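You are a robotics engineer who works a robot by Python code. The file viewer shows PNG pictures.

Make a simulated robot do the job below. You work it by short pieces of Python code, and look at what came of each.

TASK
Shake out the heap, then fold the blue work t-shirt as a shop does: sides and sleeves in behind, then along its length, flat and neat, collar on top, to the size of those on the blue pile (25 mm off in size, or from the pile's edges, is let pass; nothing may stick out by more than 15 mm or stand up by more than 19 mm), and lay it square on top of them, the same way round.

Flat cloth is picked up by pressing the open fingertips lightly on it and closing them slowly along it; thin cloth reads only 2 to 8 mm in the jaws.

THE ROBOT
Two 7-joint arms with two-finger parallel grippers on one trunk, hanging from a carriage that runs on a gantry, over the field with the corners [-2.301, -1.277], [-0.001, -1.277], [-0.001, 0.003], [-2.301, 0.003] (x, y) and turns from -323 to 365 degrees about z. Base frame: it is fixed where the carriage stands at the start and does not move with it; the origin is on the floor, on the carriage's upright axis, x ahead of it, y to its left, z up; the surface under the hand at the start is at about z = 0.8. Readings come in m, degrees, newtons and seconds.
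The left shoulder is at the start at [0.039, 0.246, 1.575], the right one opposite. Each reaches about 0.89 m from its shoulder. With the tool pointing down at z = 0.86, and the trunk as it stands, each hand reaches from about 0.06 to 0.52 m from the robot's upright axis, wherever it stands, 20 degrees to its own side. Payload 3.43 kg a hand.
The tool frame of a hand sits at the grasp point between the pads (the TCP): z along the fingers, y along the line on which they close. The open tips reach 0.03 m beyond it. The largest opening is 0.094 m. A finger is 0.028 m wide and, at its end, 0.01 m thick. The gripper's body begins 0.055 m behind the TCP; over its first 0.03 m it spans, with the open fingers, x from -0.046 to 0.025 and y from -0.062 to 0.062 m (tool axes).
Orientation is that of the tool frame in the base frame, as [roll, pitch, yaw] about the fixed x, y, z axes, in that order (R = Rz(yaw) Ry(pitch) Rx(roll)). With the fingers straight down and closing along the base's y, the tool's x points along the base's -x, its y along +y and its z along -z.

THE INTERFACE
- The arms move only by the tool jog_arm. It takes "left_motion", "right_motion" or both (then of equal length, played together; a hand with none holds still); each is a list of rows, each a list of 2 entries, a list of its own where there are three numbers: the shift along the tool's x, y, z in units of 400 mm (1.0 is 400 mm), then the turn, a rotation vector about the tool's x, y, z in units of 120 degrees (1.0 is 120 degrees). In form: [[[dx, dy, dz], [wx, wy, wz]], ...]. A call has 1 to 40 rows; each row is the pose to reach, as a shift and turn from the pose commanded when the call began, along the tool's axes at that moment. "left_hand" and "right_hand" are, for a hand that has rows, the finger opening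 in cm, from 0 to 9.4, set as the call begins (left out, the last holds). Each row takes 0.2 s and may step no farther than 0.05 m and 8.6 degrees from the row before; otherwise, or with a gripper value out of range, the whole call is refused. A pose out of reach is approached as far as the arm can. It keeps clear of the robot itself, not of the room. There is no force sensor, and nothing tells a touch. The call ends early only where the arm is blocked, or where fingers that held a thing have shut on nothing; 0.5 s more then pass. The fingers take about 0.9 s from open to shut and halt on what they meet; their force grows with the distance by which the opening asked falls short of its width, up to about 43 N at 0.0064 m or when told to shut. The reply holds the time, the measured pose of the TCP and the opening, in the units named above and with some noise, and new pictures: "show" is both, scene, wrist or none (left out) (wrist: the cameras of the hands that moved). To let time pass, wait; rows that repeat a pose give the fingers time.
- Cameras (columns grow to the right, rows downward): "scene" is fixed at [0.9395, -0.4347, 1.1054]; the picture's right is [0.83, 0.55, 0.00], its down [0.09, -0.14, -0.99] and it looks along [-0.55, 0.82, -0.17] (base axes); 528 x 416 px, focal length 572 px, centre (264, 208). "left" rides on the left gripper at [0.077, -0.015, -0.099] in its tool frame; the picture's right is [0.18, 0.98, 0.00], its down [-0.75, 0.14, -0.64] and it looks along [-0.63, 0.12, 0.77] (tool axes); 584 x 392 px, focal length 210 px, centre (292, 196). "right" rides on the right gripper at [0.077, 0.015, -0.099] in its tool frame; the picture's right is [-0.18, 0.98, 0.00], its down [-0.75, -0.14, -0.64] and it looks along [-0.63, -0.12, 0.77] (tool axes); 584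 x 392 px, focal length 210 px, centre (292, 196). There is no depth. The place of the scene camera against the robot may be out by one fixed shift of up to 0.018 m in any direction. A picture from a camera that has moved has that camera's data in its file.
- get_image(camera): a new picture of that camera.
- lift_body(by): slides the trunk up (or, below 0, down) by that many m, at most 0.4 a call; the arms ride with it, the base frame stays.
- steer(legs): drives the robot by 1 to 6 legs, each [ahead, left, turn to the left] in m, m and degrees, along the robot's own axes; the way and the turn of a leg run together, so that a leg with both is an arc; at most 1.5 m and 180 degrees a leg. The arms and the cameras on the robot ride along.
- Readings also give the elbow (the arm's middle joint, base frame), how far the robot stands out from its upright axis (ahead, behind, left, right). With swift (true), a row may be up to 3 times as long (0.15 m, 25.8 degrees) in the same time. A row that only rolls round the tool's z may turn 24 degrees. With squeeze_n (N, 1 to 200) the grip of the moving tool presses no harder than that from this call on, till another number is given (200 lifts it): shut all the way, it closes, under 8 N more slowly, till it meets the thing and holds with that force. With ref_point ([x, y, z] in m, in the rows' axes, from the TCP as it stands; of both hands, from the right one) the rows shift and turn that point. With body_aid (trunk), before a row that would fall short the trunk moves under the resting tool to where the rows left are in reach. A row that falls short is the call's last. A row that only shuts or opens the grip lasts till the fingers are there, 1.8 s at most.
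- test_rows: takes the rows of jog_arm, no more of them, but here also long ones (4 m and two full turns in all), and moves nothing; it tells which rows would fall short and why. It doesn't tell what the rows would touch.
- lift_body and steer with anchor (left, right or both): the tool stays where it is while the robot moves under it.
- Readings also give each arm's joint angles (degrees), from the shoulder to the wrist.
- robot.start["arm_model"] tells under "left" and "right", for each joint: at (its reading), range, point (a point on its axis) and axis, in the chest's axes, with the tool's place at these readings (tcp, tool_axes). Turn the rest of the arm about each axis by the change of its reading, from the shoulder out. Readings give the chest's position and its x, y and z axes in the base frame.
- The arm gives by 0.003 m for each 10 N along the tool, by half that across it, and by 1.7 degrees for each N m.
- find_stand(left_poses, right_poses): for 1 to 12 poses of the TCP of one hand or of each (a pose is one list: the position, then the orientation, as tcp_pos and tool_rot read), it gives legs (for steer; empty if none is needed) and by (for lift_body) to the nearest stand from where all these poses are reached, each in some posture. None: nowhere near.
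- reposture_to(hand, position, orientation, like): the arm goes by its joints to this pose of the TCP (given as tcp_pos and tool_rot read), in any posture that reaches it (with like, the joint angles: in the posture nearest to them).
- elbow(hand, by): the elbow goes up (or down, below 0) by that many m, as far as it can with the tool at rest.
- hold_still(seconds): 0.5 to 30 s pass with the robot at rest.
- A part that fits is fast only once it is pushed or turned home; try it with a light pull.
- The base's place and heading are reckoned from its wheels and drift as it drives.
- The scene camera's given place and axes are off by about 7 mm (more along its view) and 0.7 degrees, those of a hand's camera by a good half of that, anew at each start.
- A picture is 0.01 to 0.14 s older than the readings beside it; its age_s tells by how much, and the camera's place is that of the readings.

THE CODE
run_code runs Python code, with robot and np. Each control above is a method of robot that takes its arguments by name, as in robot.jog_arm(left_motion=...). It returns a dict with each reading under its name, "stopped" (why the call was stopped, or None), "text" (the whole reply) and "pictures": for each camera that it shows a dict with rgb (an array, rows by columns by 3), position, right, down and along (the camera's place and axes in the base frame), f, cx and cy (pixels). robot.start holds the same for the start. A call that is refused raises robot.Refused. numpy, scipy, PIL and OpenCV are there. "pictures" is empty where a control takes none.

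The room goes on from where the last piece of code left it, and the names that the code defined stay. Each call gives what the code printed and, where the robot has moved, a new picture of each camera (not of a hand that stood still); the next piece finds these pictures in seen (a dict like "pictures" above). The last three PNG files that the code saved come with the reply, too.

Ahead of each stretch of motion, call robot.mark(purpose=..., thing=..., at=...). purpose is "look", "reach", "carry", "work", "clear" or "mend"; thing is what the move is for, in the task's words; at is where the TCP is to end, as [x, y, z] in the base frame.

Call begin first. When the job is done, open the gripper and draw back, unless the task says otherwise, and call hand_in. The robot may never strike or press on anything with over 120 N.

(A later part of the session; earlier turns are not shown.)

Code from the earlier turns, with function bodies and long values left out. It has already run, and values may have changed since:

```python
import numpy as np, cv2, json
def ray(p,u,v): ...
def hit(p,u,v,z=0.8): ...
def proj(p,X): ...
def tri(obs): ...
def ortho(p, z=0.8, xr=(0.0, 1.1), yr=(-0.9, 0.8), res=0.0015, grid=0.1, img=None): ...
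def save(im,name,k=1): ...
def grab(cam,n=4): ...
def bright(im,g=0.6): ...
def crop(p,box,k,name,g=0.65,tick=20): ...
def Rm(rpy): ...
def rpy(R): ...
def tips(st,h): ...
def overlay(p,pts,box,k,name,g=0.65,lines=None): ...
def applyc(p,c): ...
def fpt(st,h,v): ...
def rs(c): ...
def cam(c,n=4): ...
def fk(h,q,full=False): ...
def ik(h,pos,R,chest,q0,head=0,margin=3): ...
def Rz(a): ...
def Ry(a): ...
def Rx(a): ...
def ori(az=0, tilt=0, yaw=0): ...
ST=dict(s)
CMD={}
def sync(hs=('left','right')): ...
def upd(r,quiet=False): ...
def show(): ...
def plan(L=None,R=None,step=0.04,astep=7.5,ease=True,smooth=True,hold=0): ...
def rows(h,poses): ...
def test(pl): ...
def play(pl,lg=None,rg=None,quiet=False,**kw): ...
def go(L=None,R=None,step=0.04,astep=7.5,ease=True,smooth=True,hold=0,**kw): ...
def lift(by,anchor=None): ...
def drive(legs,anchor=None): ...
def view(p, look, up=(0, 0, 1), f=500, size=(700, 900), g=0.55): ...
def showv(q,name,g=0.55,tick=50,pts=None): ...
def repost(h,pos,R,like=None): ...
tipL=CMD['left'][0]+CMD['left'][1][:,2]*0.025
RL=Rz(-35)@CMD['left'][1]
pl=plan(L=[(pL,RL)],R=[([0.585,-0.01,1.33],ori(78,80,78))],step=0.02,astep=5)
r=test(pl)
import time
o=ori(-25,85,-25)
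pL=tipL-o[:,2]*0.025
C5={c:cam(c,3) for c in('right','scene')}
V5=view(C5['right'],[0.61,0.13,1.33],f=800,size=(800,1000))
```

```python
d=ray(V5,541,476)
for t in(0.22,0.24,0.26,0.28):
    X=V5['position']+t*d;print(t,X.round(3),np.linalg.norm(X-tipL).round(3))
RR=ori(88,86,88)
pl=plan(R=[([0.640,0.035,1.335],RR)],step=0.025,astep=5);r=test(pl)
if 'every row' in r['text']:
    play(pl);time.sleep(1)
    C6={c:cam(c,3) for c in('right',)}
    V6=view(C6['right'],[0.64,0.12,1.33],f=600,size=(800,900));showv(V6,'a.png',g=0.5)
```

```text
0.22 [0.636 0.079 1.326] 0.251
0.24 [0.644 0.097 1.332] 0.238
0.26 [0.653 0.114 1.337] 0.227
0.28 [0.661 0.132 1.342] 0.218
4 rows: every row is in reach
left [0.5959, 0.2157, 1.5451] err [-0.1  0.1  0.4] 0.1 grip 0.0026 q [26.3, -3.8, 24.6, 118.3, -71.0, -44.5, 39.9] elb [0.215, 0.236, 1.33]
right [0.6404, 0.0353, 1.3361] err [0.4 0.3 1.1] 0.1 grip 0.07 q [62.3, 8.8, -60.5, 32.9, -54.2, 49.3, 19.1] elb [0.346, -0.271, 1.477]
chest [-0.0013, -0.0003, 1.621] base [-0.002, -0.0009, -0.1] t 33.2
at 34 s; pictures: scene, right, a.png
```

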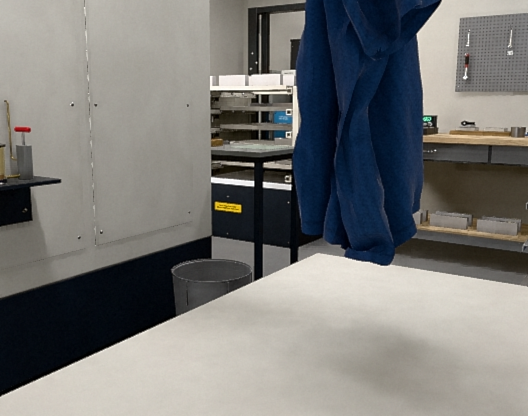

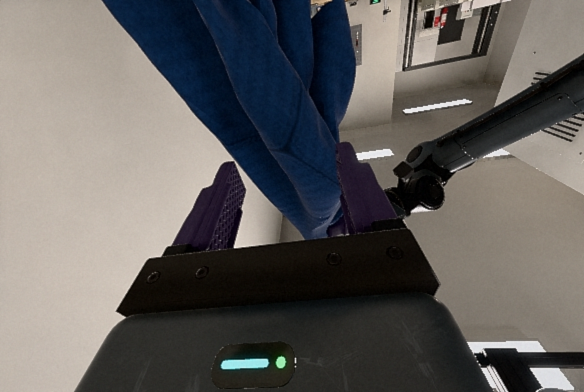

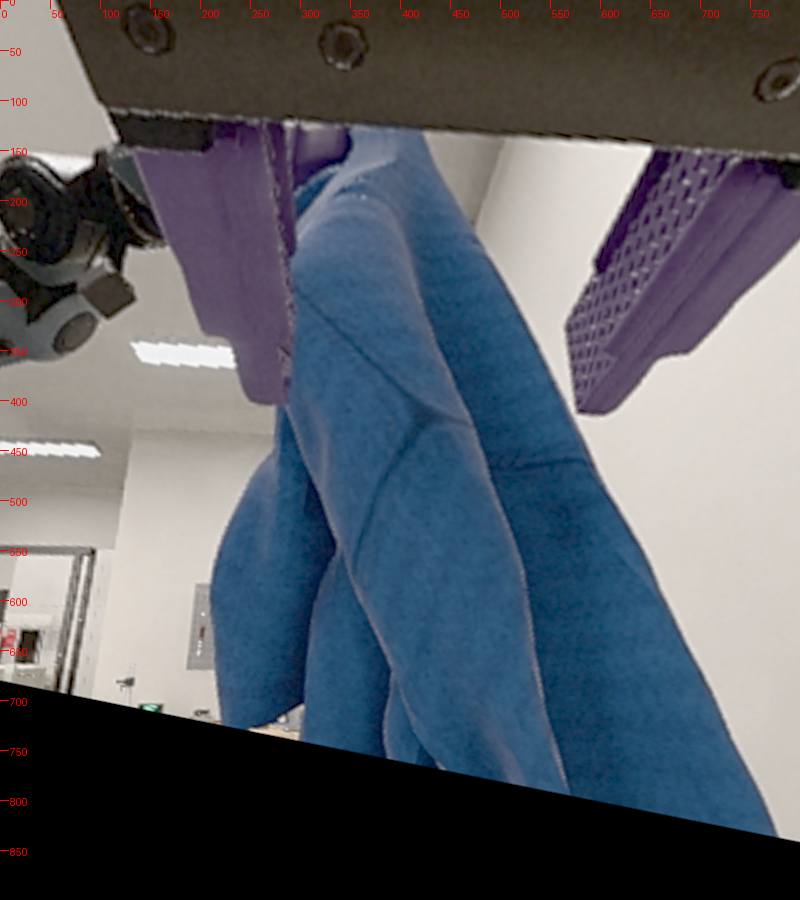

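```python
S1,e=tri([(V5,538,475),(V6,425,419)]);print(S1,e)
print('armL',tri([(V5,460,612),(V6,358,553)]),'armR',tri([(V5,660,510),(V6,590,462)]),'seam',tri([(V5,375,310),(V6,303,292)]))
for az in(80,70):
    RR=ori(az,88,az);tip=S1+RR[:,2]*0.028
    test(plan(R=[(tip-RR[:,2]*0.06,RR),(tip-RR[:,2]*0.03,RR)],step=0.02,astep=5))
```

```text
[0.64555261 0.10135873 1.33345633] [array([ 0.3, -0.7]), array([-0.3,  0.7])]
armL (array([0.62665238, 0.12014569, 1.29450944]), [array([ 0.8, -3.4]), array([-0.8,  3.4])]) armR (array([0.71957295, 0.15152196, 1.3385209 ]), [array([ 0.8, -1.4]), array([-0.7,  1.4])]) seam (array([0.60339335, 0.13860646, 1.40084336]), [array([ 0.6, -1.1]), array([-0.4,  1. ])])
5 rows: every row is in reach
7 rows: every row is in reach
at 34 s; pictures: scene
```

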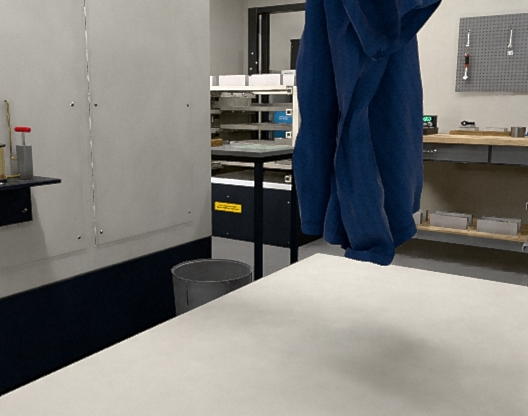

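```python
RR=ori(84,88,84);tip=S1+RR[:,2]*0.028+np.array([-0.004,0,0.002])
pl=plan(R=[(tip-RR[:,2]*0.03,RR)],step=0.025,astep=5);r=test(pl)
if 'every row' in r['text']:
    play(pl)
    C7=cam('right',1);save(bright(C7['rgb']),'a.png',1.5)
    go(R=[(None,None)],rg=0)
```

```text
4 rows: every row is in reach
left [0.596, 0.216, 1.5453] err [-0.   0.4  0.6] 0.1 grip 0.0026 q [26.3, -3.8, 24.6, 118.3, -70.9, -44.5, 39.9] elb [0.215, 0.236, 1.33]
right [0.6414, 0.1007, 1.3363] err [0.1 1.3 0.8] 0.3 grip 0.07 q [58.6, 2.9, -54.0, 34.0, -48.4, 40.5, 20.5] elb [0.338, -0.238, 1.46]
chest [-0.0012, -0.0002, 1.621] base [-0.002, -0.0008, -0.1] t 35.0
left [0.5959, 0.2159, 1.5452] err [-0.1  0.3  0.5] 0.1 grip 0.0026 q [26.3, -3.8, 24.6, 118.3, -71.0, -44.5, 39.9] elb [0.215, 0.236, 1.33]
right [0.6416, 0.0996, 1.3362] err [0.3 0.2 0.7] 0.1 grip 0.0066 q [58.6, 2.9, -54.0, 33.9, -48.3, 40.8, 20.3] elb [0.338, -0.238, 1.46]
chest [-0.0013, -0.0003, 1.621] base [-0.002, -0.0008, -0.1] t 37.8
at 38 s; pictures: scene, right, a.png
```

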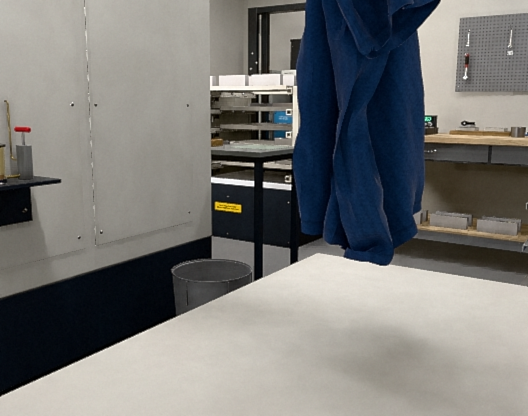

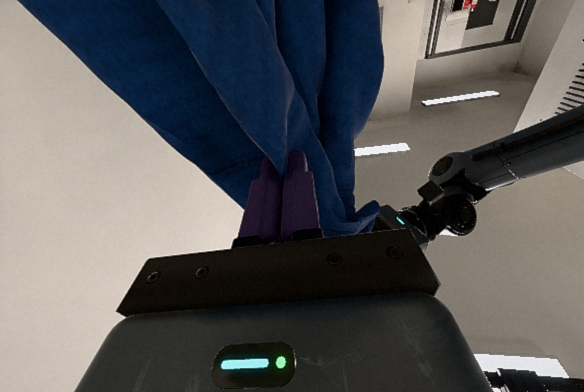

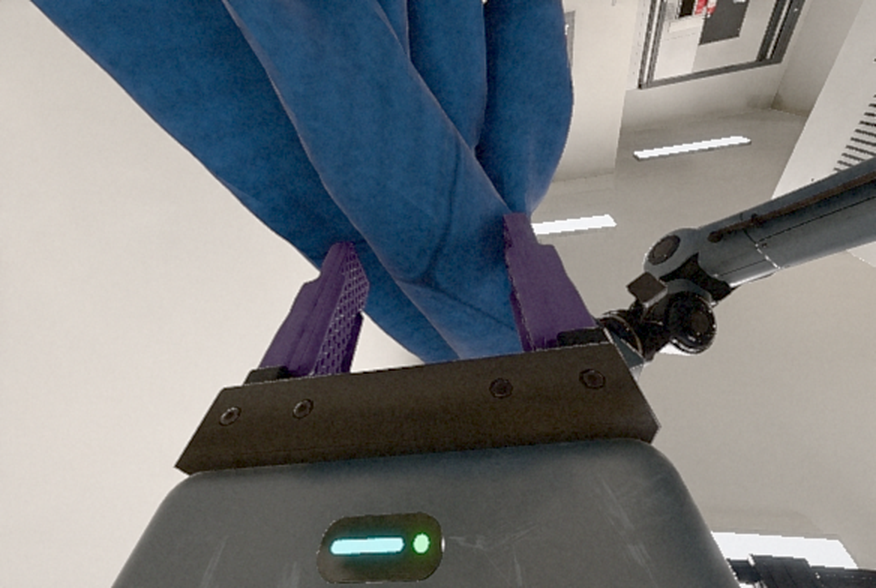

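```python
robot.mark(purpose='work',thing='hang the t-shirt from one shoulder',at=[0.58,-0.08,1.59])
pl=plan(R=[([0.60,0.0,1.46],ori(72,78,72)),([0.58,-0.08,1.59],ori(60,65,60))],L=[([0.585,0.19,1.54],ori(-30,85,-30)),([0.57,0.14,1.52],ori(-38,85,-38))]);r=test(pl)
if 'every row' in r['text']:
    play(pl)
    pl=plan(L=[([0.53,0.20,1.52],ori(-42,85,-42)),([0.48,0.27,1.42],ori(-50,80,-50)),([0.49,0.25,1.30],ori(-58,75,-58))]);r=test(pl)
```

```text
9 rows: every row is in reach
left [0.5697, 0.1398, 1.5201] err [-0.3 -0.2  0.1] 0.2 grip 0.0026 q [21.0, 0.8, 14.1, 119.1, -69.3, -34.6, 43.4] elb [0.188, 0.258, 1.316]
right [0.5796, -0.0797, 1.5906] err [-0.4  0.3  0.6] 0.2 grip 0.0066 q [61.2, 34.5, -28.5, 103.1, -71.3, -7.1, 78.0] elb [0.304, -0.426, 1.507]
chest [-0.0012, -0.0001, 1.621] base [-0.002, -0.0008, -0.1] t 40.8
10 rows: every row is in reach
at 41 s; pictures: scene, right, left
```

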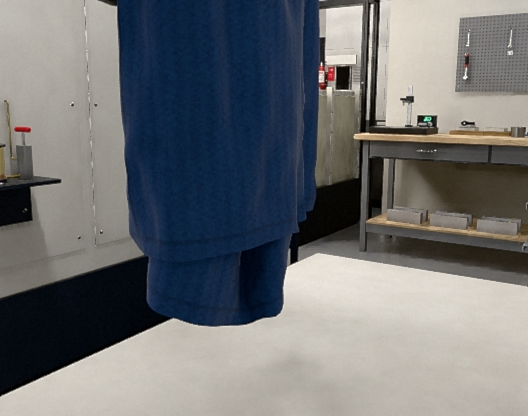

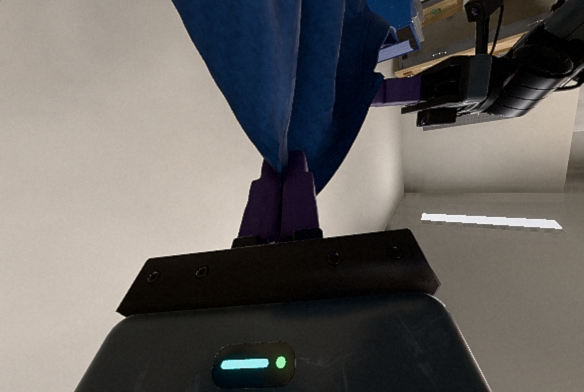

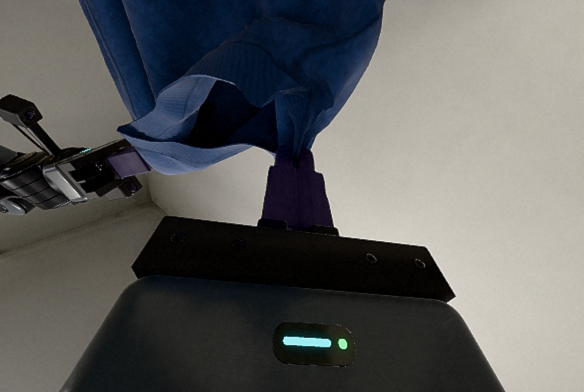

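```python
robot.mark(purpose='reach',thing='other shoulder of the hanging t-shirt',at=[0.49,0.25,1.30])
pl={'left':[CMD['left']]*3+pl['left']}
play(pl,lg=7.0)
time.sleep(2.5)
C8={c:cam(c,4) for c in('left','scene')}
V8=view(C8['left'],[0.59,-0.03,1.30],f=650,size=(800,1100));showv(V8,'a.png',g=0.5)
```

```text
left [0.4906, 0.2502, 1.2997] err [ 0.6  0.2 -0.3] 0.3 grip 0.0697 q [0.6, 31.7, 10.5, 99.4, -67.7, 8.5, 25.6] elb [0.073, 0.429, 1.336]
right [0.5797, -0.0795, 1.5905] err [-0.3  0.5  0.5] 0.1 grip 0.0066 q [61.4, 34.4, -28.5, 103.1, -71.4, -7.2, 78.0] elb [0.305, -0.426, 1.507]
chest [-0.0013, -0.0002, 1.6206] base [-0.002, -0.0008, -0.1] t 45.7
at 48 s; pictures: scene, left, a.png
```

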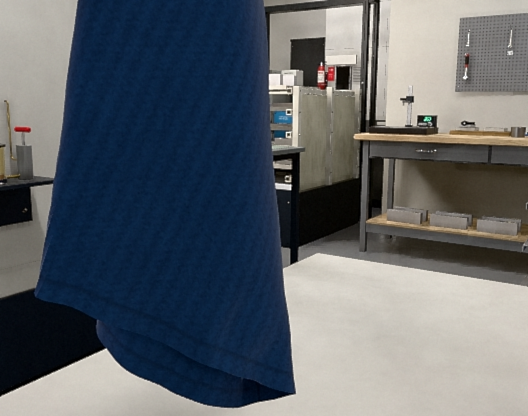

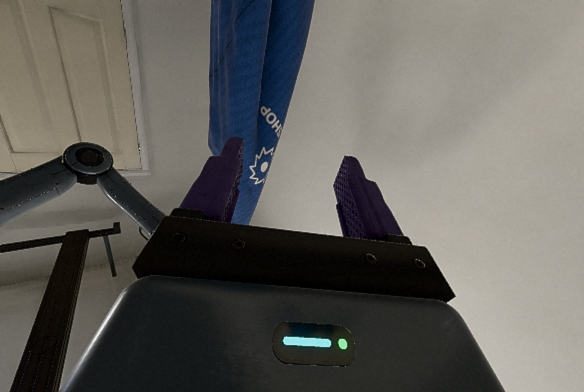

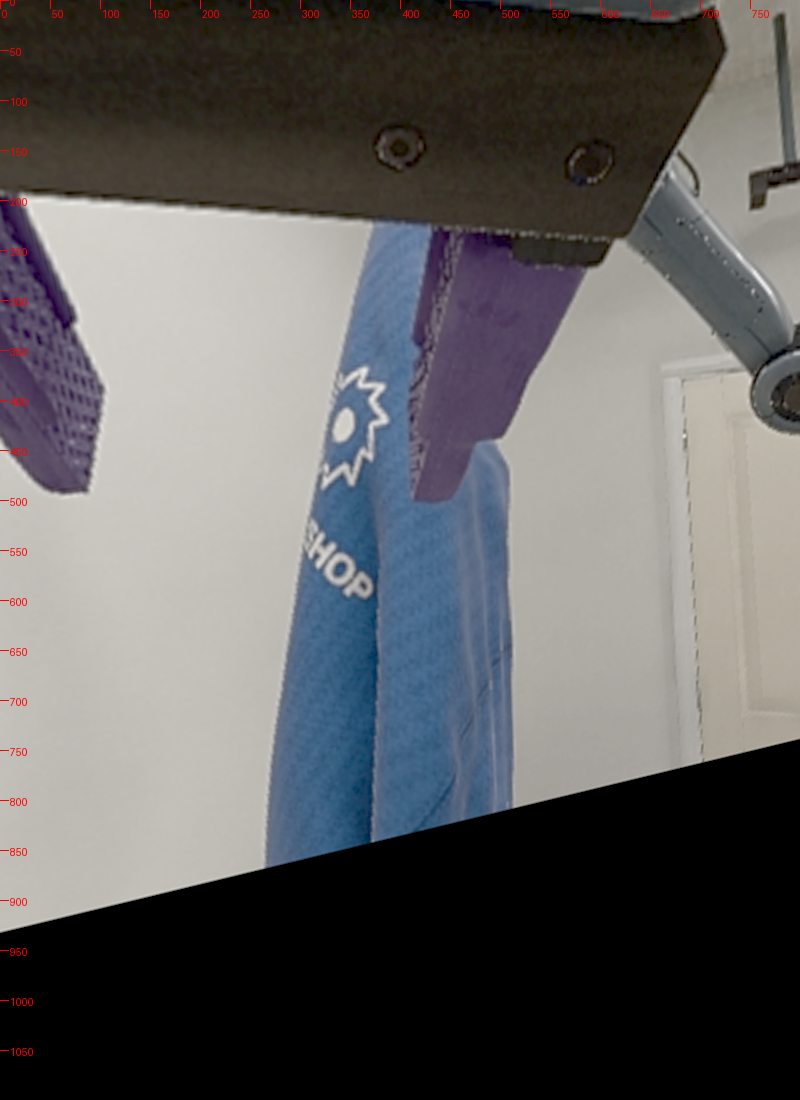

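```python
print(V8['position']+ray(V8,510,645)*0.40)
tipR=CMD['right'][0]+CMD['right'][1][:,2]*0.025
o=ori(5,80,5)
pl=plan(R=[(tipR-o[:,2]*0.025+[0.01,0,0],o)],L=[([0.52,0.20,1.25],ori(-66,72,-66))],step=0.02,astep=5);r=test(pl)
if 'every row' in r['text']:
    play(pl);time.sleep(2.8)
    C9={c:cam(c,3) for c in('left','scene')}
    V9=view(C9['left'],[0.59,-0.0,1.24],f=700,size=(800,1100));showv(V9,'a.png',g=0.6)
```

```text
[ 0.52323022 -0.04318409  1.24052483]
13 rows: every row is in reach
left [0.5202, 0.2, 1.2499] err [ 0.2  0.  -0.1] 0.3 grip 0.0697 q [12.2, 30.1, -3.4, 85.0, -68.9, 7.7, 16.8] elb [0.131, 0.414, 1.34]
right [0.5766, -0.0626, 1.5841] err [-0.2 -0.1  0.3] 0.4 grip 0.0066 q [63.9, 32.9, -58.3, 122.5, -27.7, -80.6, 90.7] elb [0.315, -0.408, 1.504]
chest [-0.0013, -0.0002, 1.6206] base [-0.002, -0.0008, -0.1] t 51.4
at 56 s; pictures: scene, right, left, a.png
```

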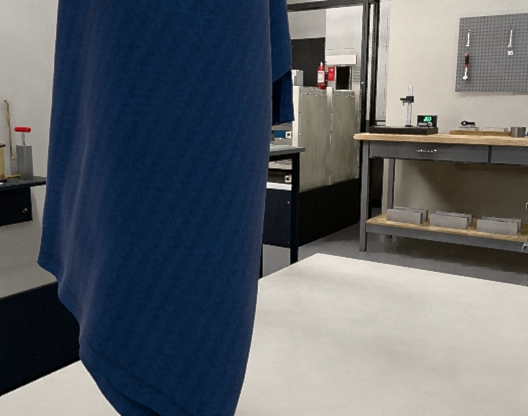

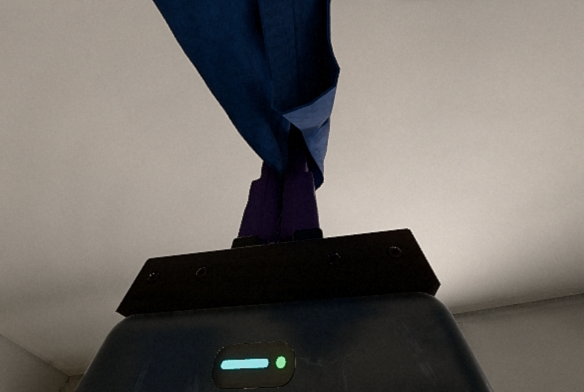

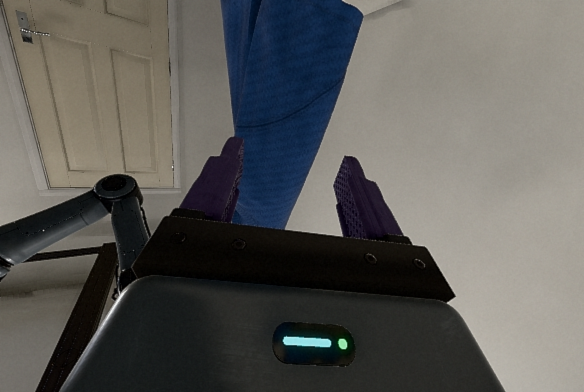

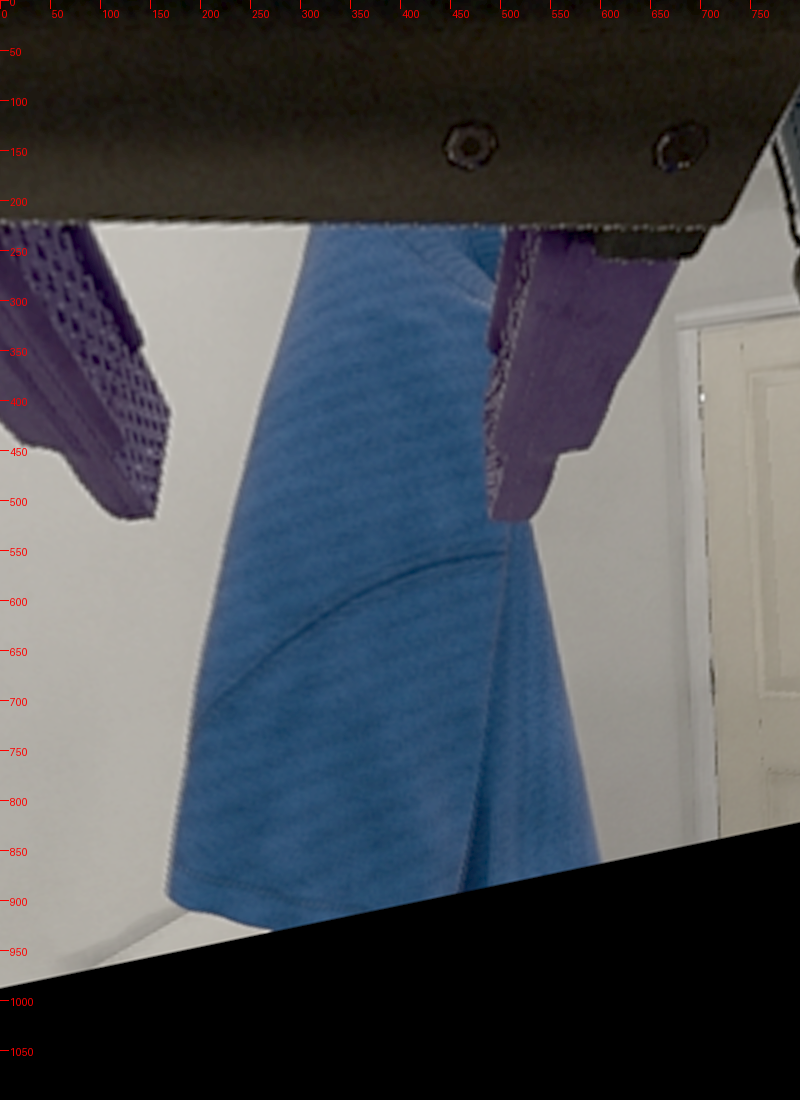

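```python
ims=[]
for i in range(4):
    p=cam('scene',1);ims.append(bright(p['rgb'][:, 20:330]));time.sleep(0.4)
save(np.hstack(ims),'b.png')
C9={c:cam(c,2) for c in('left','scene')}
V9=view(C9['left'],[0.59,-0.0,1.24],f=700,size=(800,1100));showv(V9,'a.png',g=0.6)
d=ray(V9,507,552)
for t in(0.26,0.28,0.30,0.32,0.34): X=V9['position']+t*d;print(t,X.round(3),np.linalg.norm(X-tipR).round(3))
print(tri([(V9,168,893),(C9['scene'],293,120)]))
```

```text
0.26 [0.524 0.054 1.232] 0.372
0.28 [0.529 0.034 1.234] 0.364
0.3 [0.534 0.015 1.236] 0.357
0.32 [ 0.539 -0.004  1.237] 0.35
0.34 [ 0.544 -0.024  1.239] 0.345
(array([0.66603455, 0.05577888, 1.08863318]), [array([15.2,  7.3]), array([ 6.7, -3.4])])
at 56 s; pictures: b.png, a.png
```

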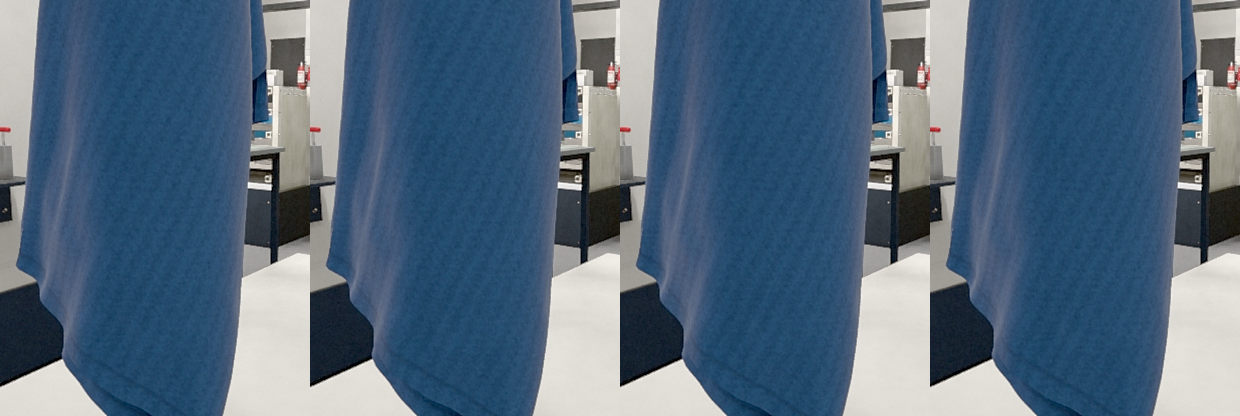

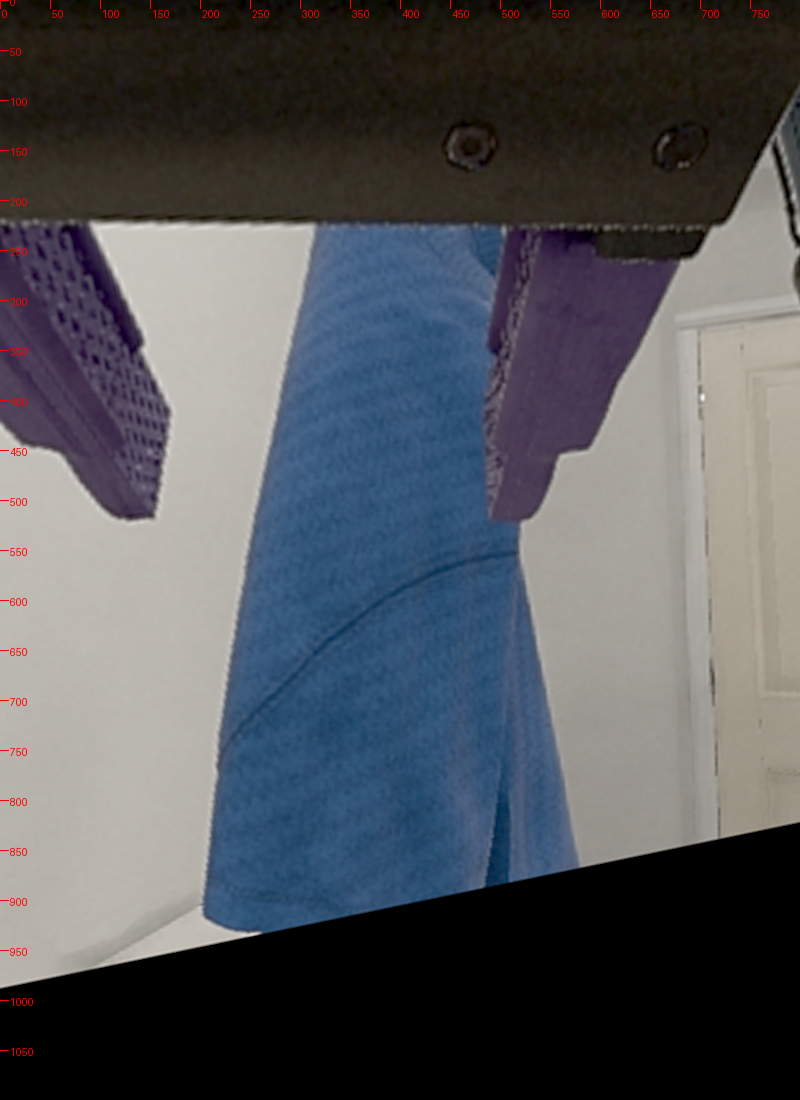

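```python
for tgt,az in(([0.425,0.04,1.24],-20),([0.43,0.05,1.24],-28)):
    pl=plan(L=[([0.45,0.13,1.245],ori(-42,78,-42)),(tgt,ori(az,84,az))],step=0.03,astep=6);r=test(pl)
    if 'every row' in r['text']: break
if 'every row' in r['text']:
    play(pl);time.sleep(2.5)
    C10={c:cam(c,3) for c in('left','scene')}
    V10=view(C10['left'],[0.54,-0.01,1.24],f=600,size=(800,900));showv(V10,'a.png',g=0.55)
```

```text
9 rows: every row is in reach
left [0.4255, 0.04, 1.24] err [ 0.5 -0.   0. ] 0.1 grip 0.0697 q [-26.8, -0.2, -22.0, 112.7, 0.9, -3.6, -10.1] elb [-0.088, 0.233, 1.305]
right [0.5767, -0.0627, 1.5842] err [-0.1 -0.2  0.4] 0.4 grip 0.0066 q [63.9, 32.9, -58.2, 122.5, -27.8, -80.5, 90.7] elb [0.314, -0.408, 1.504]
chest [-0.0012, -0.0004, 1.6208] base [-0.002, -0.0008, -0.1] t 58.9
at 60 s; pictures: scene, left, a.png
```

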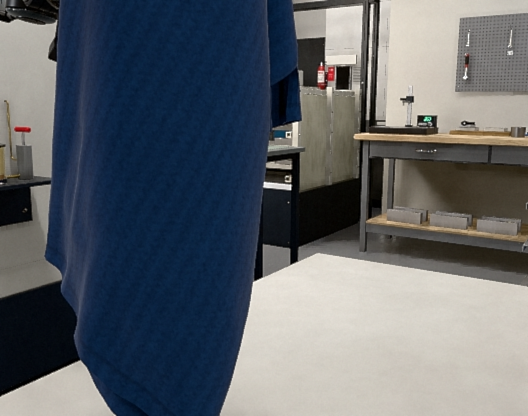

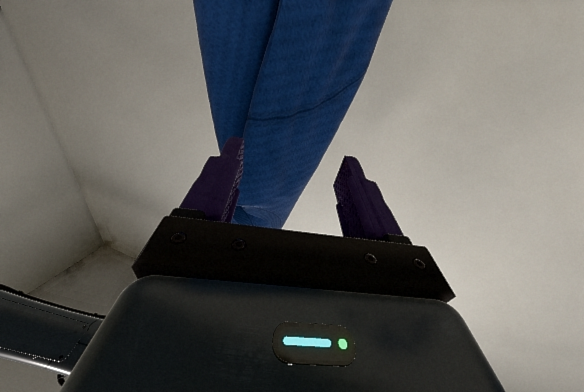

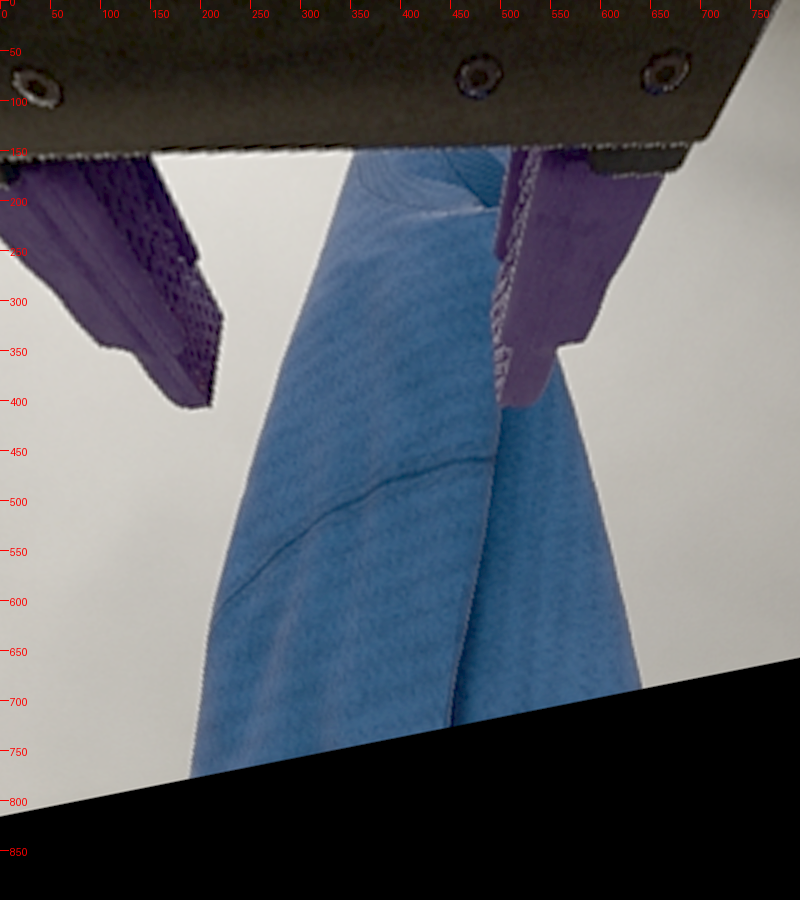

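```python
def curve(pts,n=200):
    pts=np.array(pts,float);t=np.linspace(0,len(pts)-1,n)
    return np.stack([np.interp(t,np.arange(len(pts)),pts[:,i]) for i in(0,1)],1)
c9=curve([(222,755),(260,710),(300,668),(350,622),(400,588),(450,565),(517,552)])
for uv in[(220,607),(280,552),(340,508),(390,482),(440,468),(470,461),(492,460)]:
    best=min((tri([(V9,*a),(V10,*uv)])+(a,) for a in c9),key=lambda o:np.linalg.norm(o[1]))
    print(uv,best[0].round(3),best[1],best[2].round(0))
ch=np.array(ST['chest position'])
for tip in([0.62,-0.0,1.58],[0.64,0.1,1.58]):
  for az in(-30,-45,-60):
    o=ori(az,85,az);q,e,ea=ik('right',np.array(tip)-o[:,2]*0.025,o,ch,np.array([50,0,-30,110,60,-60,0.]));print(tip,az,q.round(0),round(e,1),round(ea,1))
    test(plan(R=[(np.array(tip)-o[:,2]*0.025,o)],step=0.02,astep=5))
```

```text
(220, 607) [0.62  0.052 1.18 ] [array([ 0. , -0.1]), array([-0. ,  0.1])] [284. 685.]
(280, 552) [0.604 0.027 1.205] [array([ 0. , -0.2]), array([-0. ,  0.2])] [346. 625.]
(340, 508) [0.584 0.004 1.223] [array([-0. ,  0.1]), array([ 0. , -0.1])] [408. 584.]
(390, 482) [ 0.569 -0.015  1.234] [array([ 0., -0.]), array([-0.,  0.])] [452. 565.]
(440, 468) [ 0.555 -0.034  1.238] [array([-0.,  0.]), array([ 0., -0.])] [491. 557.]
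(470, 461) [ 0.549 -0.045  1.241] [array([ 0., -0.]), array([-0.,  0.])] [509. 554.]
(492, 460) [ 0.55  -0.056  1.242] [array([ 0. , -0.2]), array([-0. ,  0.2])] [513. 553.]
[0.62, -0.0, 1.58] -30 [ 37. -20. -48.  90.  81. -23. -34.] 20.4 12.9
9 rows: every row is in reach
[0.62, -0.0, 1.58] -45 [ 37. -20. -48.  85.  81. -15. -31.] 37.2 23.5
12 rows: right hand would fall short: row 9, 10, 11, 12 (row 9: joint 6 at its end (1 is at the shoulder); short by 0.009 m and 5.0 degrees; the last pose is in reach with the trunk moved by -0.35 m; with body_aid the robot looks for a place from which the rows are in reach)
[0.62, -0.0, 1.58] -60 [ 37. -20. -46.  82.  81.  -8. -30.] 55.1 34.5
15 rows: right hand would fall short: row 9, 10, 11, 12, 13, 14, 15 (row 9: joint 6 at its end (1 is at the shoulder); short by 0.009 m and 6.0 degrees; no clear posture reaches the last pose from here; it does with the tool turned by [1.0, -2.0, 30.0] degrees about the base axes; with body_aid the robot looks for a place from which the rows are in reach)
[0.64, 0.1, 1.58] -30 [  90.  -16. -103.   63.   41. -112.   60.] 0.0 0.0
10 rows: every row is in reach
[0.64, 0.1, 1.58] -45 [  86.  -20.  -88.   52.    0. -112.   92.] 10.6 5.1
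12 rows: right hand would fall short: row 10 (row 10: joint 6 at its end (1 is at the shoulder); short by 0.009 m and 3.0 degrees; no clear posture reaches the last pose from here; it does with the tool turned by [8.0, 7.0, 11.0] degrees about the base axes; with body_aid the robot looks for a place from which the rows are in reach)
[0.64, 0.1, 1.58] -60 [  86.  -20.  -87.   49.    0. -112.   93.] 32.3 16.5
15 rows: right hand would fall short: row 9, 10, 11, 12, 13, 14, 15 (row 9: joint 6 at its end (1 is at the shoulder); short by 0.011 m and 4.0 degrees; no clear posture reaches the last pose from here; it does with the tool turned by [1.0, -2.0, 30.0] degrees about the base axes; with body_aid the robot looks for a place from which the rows are in reach)
at 60 s; pictures: scene
```

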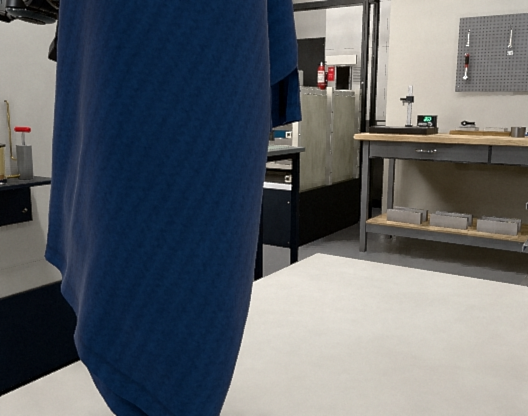

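```python
o=ori(-36,92,-36)
pl=plan(R=[(np.array([0.66,0.12,1.585])-o[:,2]*0.025,o)],L=[([0.47,0.15,1.24],ori(3,86,3))],step=0.018,astep=4);r=test(pl)
if 'every row' in r['text']:
    play(pl,lg=5.5);upd(robot.hold_still(seconds=3),True);time.sleep(2.5)
    C11={c:cam(c,3) for c in('left','scene')}
    V11=view(C11['left'],[0.627,0.16,1.24],f=600,size=(800,900));showv(V11,'a.png',g=0.55)
```

```text
13 rows: every row is in reach
left [0.4709, 0.1498, 1.2398] err [ 0.9 -0.2 -0.2] 0.1 grip 0.0548 q [-24.3, -7.4, -14.1, 109.8, 13.6, 1.4, -11.5] elb [-0.071, 0.195, 1.303]
right [0.6399, 0.1349, 1.5853] err [0.1 0.2 1.2] 0.2 grip 0.0066 q [87.2, -24.1, -90.1, 45.9, -14.3, -106.5, 105.6] elb [0.335, -0.08, 1.606]
chest [-0.0012, -0.0004, 1.6208] base [-0.002, -0.0009, -0.1] t 62.8
at 70 s; pictures: scene, right, left, a.png
```

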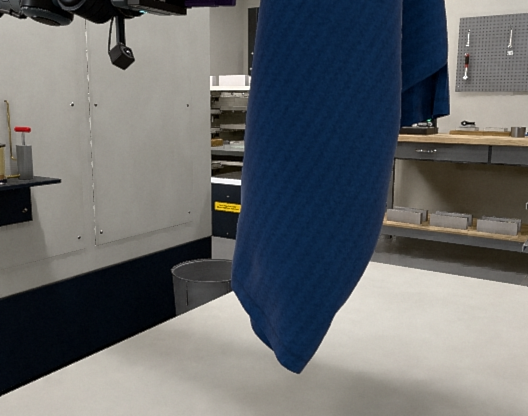

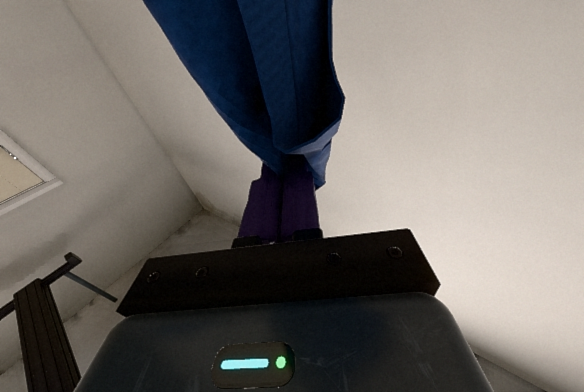

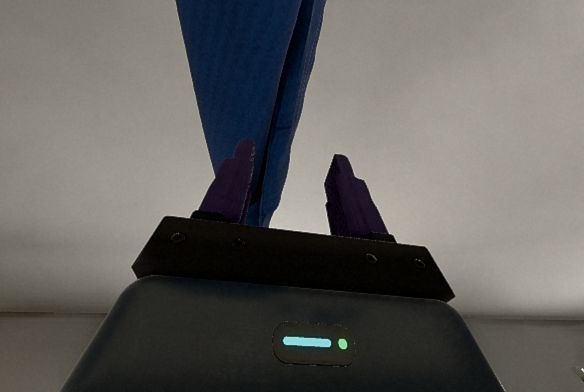

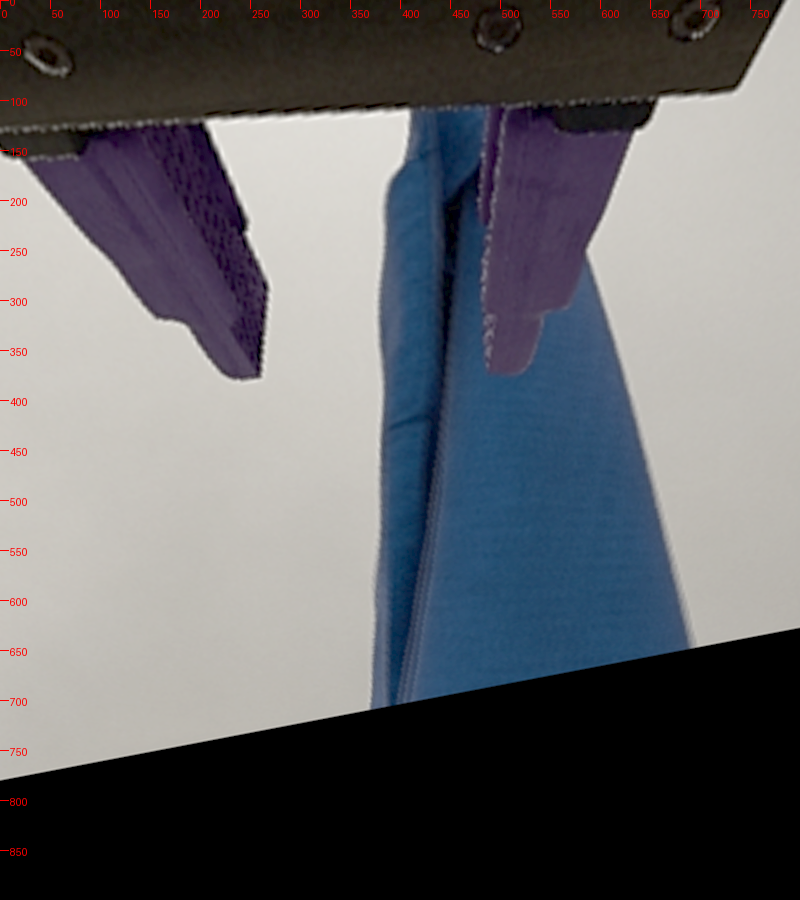

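```python
pl=plan(L=[([0.535,0.19,1.24],ori(-12,86,-12))],step=0.02,astep=4);r=test(pl)
if 'every row' in r['text']:
    play(pl,lg=5.0)
    ims=[];Vs=[]
    for i in range(4):
        p=cam('left',1);v=view(p,[0.627,0.16,1.24],f=500,size=(330,700));Vs.append(v);ims.append(bright(v['rgb'],0.55));time.sleep(0.5)
    save(np.hstack(ims),'b.png')
    V12=view(p,[0.627,0.16,1.24],f=600,size=(800,900));showv(V12,'a.png',g=0.55)
```

```text
5 rows: every row is in reach
left [0.5359, 0.1902, 1.2398] err [ 0.9  0.2 -0.2] 0.2 grip 0.0497 q [-13.0, 6.7, -6.5, 103.5, -4.3, -3.2, 5.0] elb [-0.007, 0.282, 1.286]
right [0.64, 0.1349, 1.5853] err [0.2 0.2 1.2] 0.2 grip 0.0066 q [87.2, -23.9, -90.1, 46.1, -14.3, -106.5, 105.6] elb [0.335, -0.08, 1.606]
chest [-0.0012, -0.0003, 1.6208] base [-0.002, -0.0008, -0.1] t 70.9
at 72 s; pictures: scene, left, b.png, a.png
```

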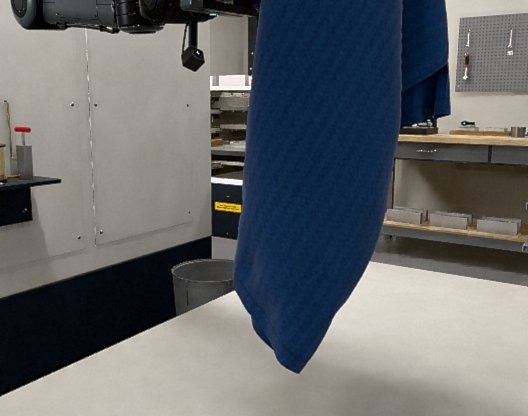

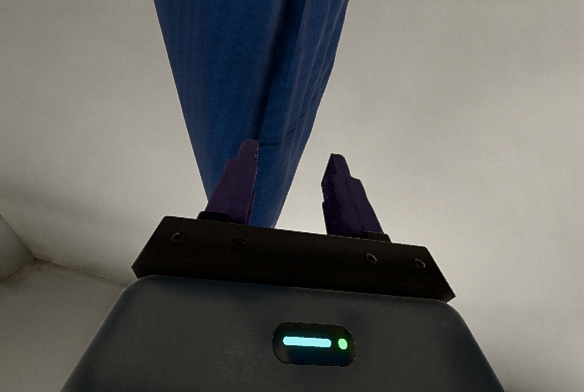

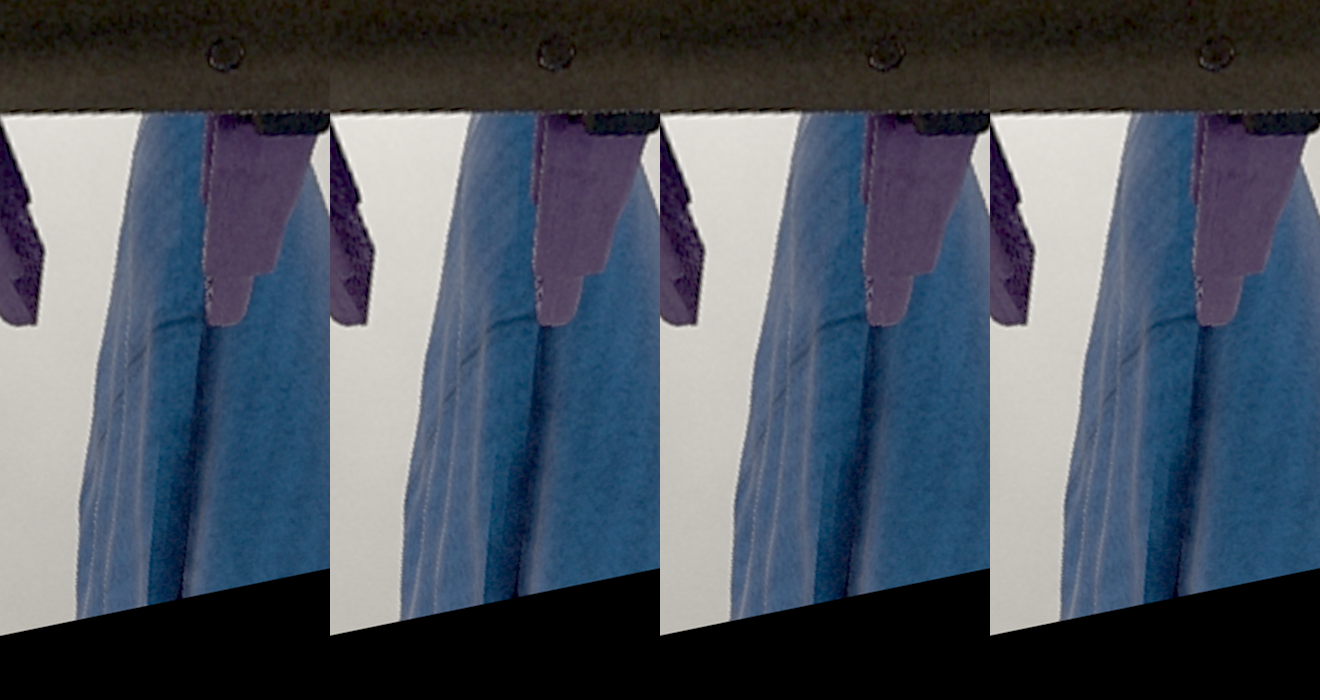

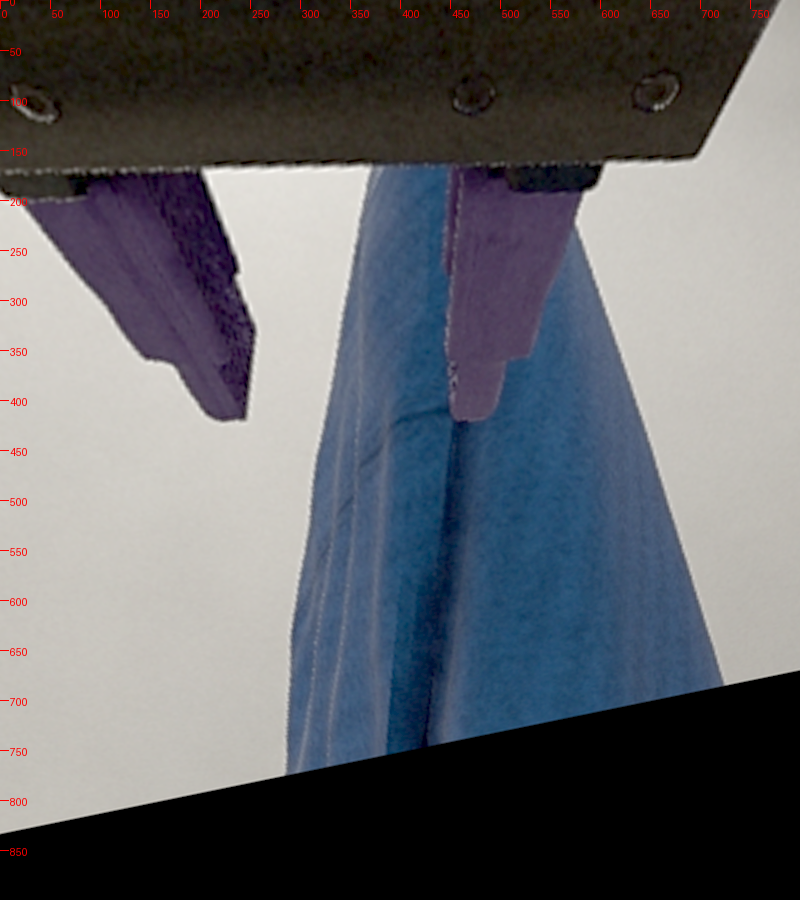

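```python
C12=cam('left',5);V12=view(C12,[0.627,0.16,1.24],f=600,size=(800,900))
print('edge',tri([(V11,424,420),(V12,452,408)]))
print('bend',tri([(V11,388,430),(V12,392,425)]))
a=view(C11['left'],[0.62,0.15,1.22],f=1500,size=(600,900));b=view(C12,[0.62,0.15,1.22],f=1150,size=(600,900))
showv(dict(a,rgb=np.hstack([a['rgb'],b['rgb']])),'a.png',g=0.5);Va,Vb=a,b
print(V11['position'],V12['position'])
```

```text
edge (array([0.60255307, 0.14734658, 1.24630582]), [array([-0.4, -1. ]), array([0.3, 1.3])])
bend (array([0.61956078, 0.16435243, 1.24683342]), [array([0.4, 1.1]), array([-0.3, -1.5])])
[0.36648958 0.1301847  1.16860826] [0.429772   0.19748808 1.16840506]
at 72 s; pictures: a.png
```

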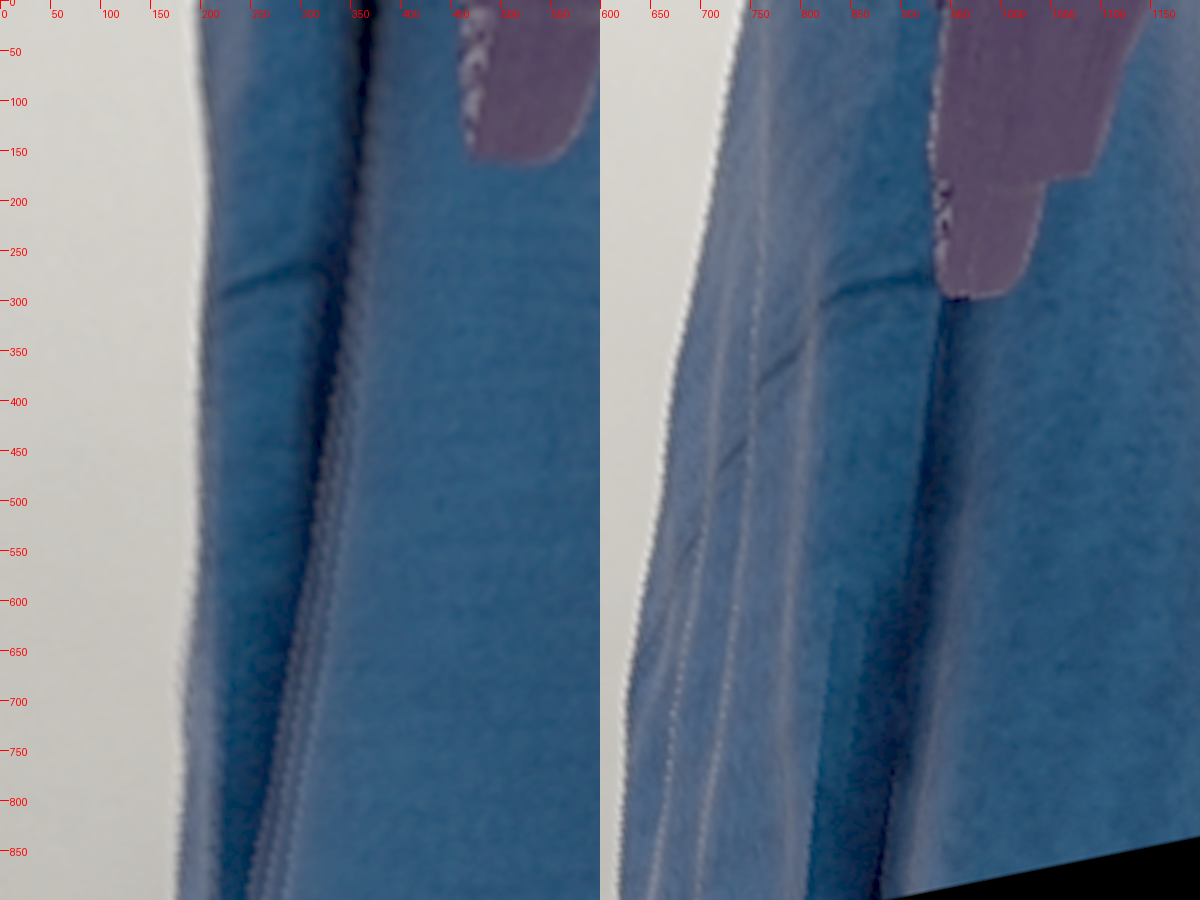

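```python
o=ori(-3,88,-3)
pl=plan(L=[([0.565,0.168,1.246],o),([0.606,0.165,1.246],o)],step=0.015,astep=4);r=test(pl)
if 'every row' in r['text']:
    play(pl);time.sleep(1)
    C13=cam('left',3);V13=view(C13,[0.62,0.16,1.23],f=600,size=(800,900));showv(V13,'a.png',g=0.5)
```

```text
7 rows: every row is in reach
left [0.6062, 0.1651, 1.2465] err [0.2 0.1 0.5] 0.2 grip 0.0497 q [-1.8, -2.7, -9.1, 91.8, 6.0, -2.0, -3.2] elb [0.059, 0.225, 1.282]
right [0.64, 0.1349, 1.5852] err [0.2 0.2 1.1] 0.3 grip 0.0066 q [87.2, -23.9, -90.1, 46.1, -14.3, -106.5, 105.6] elb [0.335, -0.08, 1.606]
chest [-0.0013, -0.0002, 1.6208] base [-0.002, -0.0008, -0.1] t 73.5
at 75 s; pictures: scene, left, a.png
```

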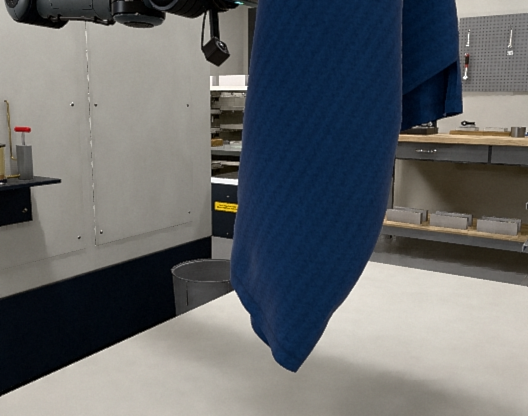

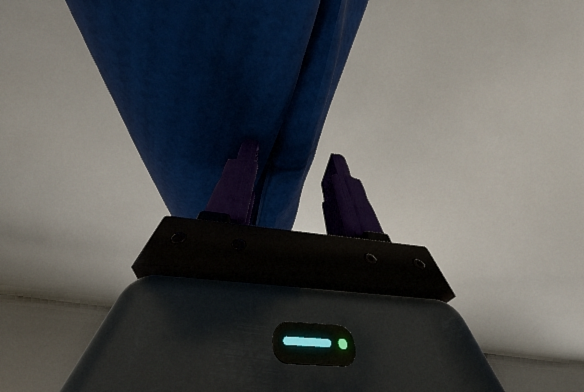

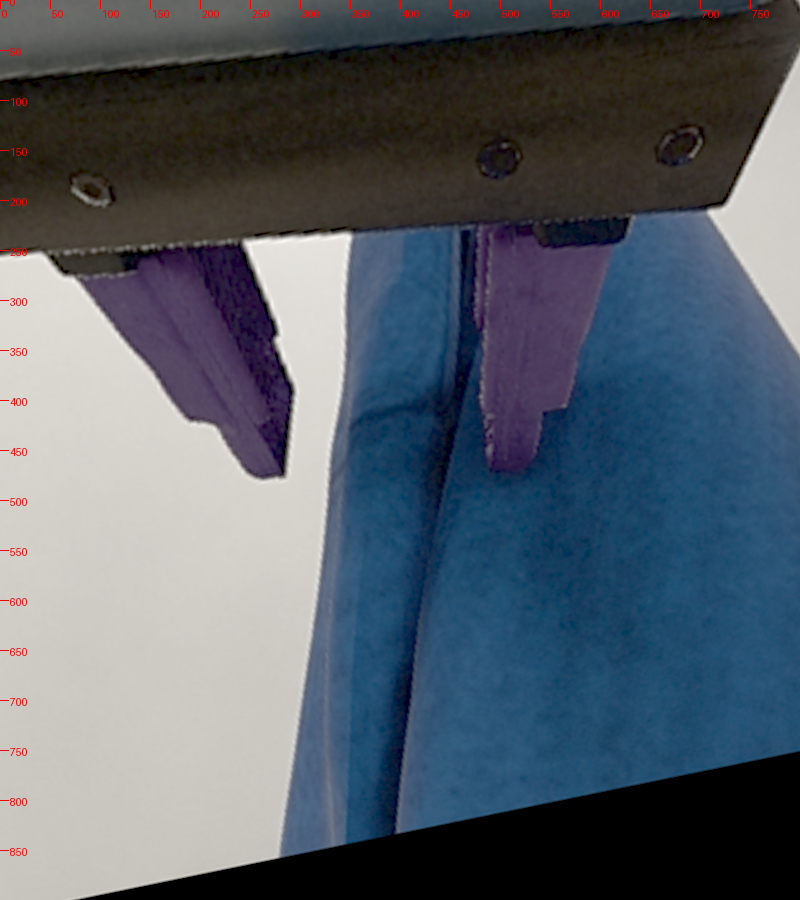

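```python
for z in(1.243,1.246,1.250,1.254): print(z,hit(V13,443,405,z).round(3),hit(V13,352,428,z-0.002).round(3))
print(tips(ST,'left').round(3))
C13=cam('left',8);v=view(C13,[0.63,0.15,1.24],f=1300,size=(900,900));showv(v,'a.png',g=0.42)
```

```text
1.243 [0.623 0.15  1.243] [0.63  0.172 1.241]
1.246 [0.628 0.15  1.246] [0.635 0.173 1.244]
1.25 [0.635 0.15  1.25 ] [0.642 0.173 1.248]
1.254 [0.641 0.149 1.254] [0.65  0.174 1.252]
[[0.635 0.139 1.259]
 [0.635 0.129 1.259]
 [0.634 0.139 1.231]
 [0.634 0.129 1.231]
 [0.638 0.188 1.26 ]
 [0.638 0.198 1.26 ]
 [0.637 0.188 1.232]
 [0.638 0.198 1.232]]
at 75 s; pictures: a.png
```

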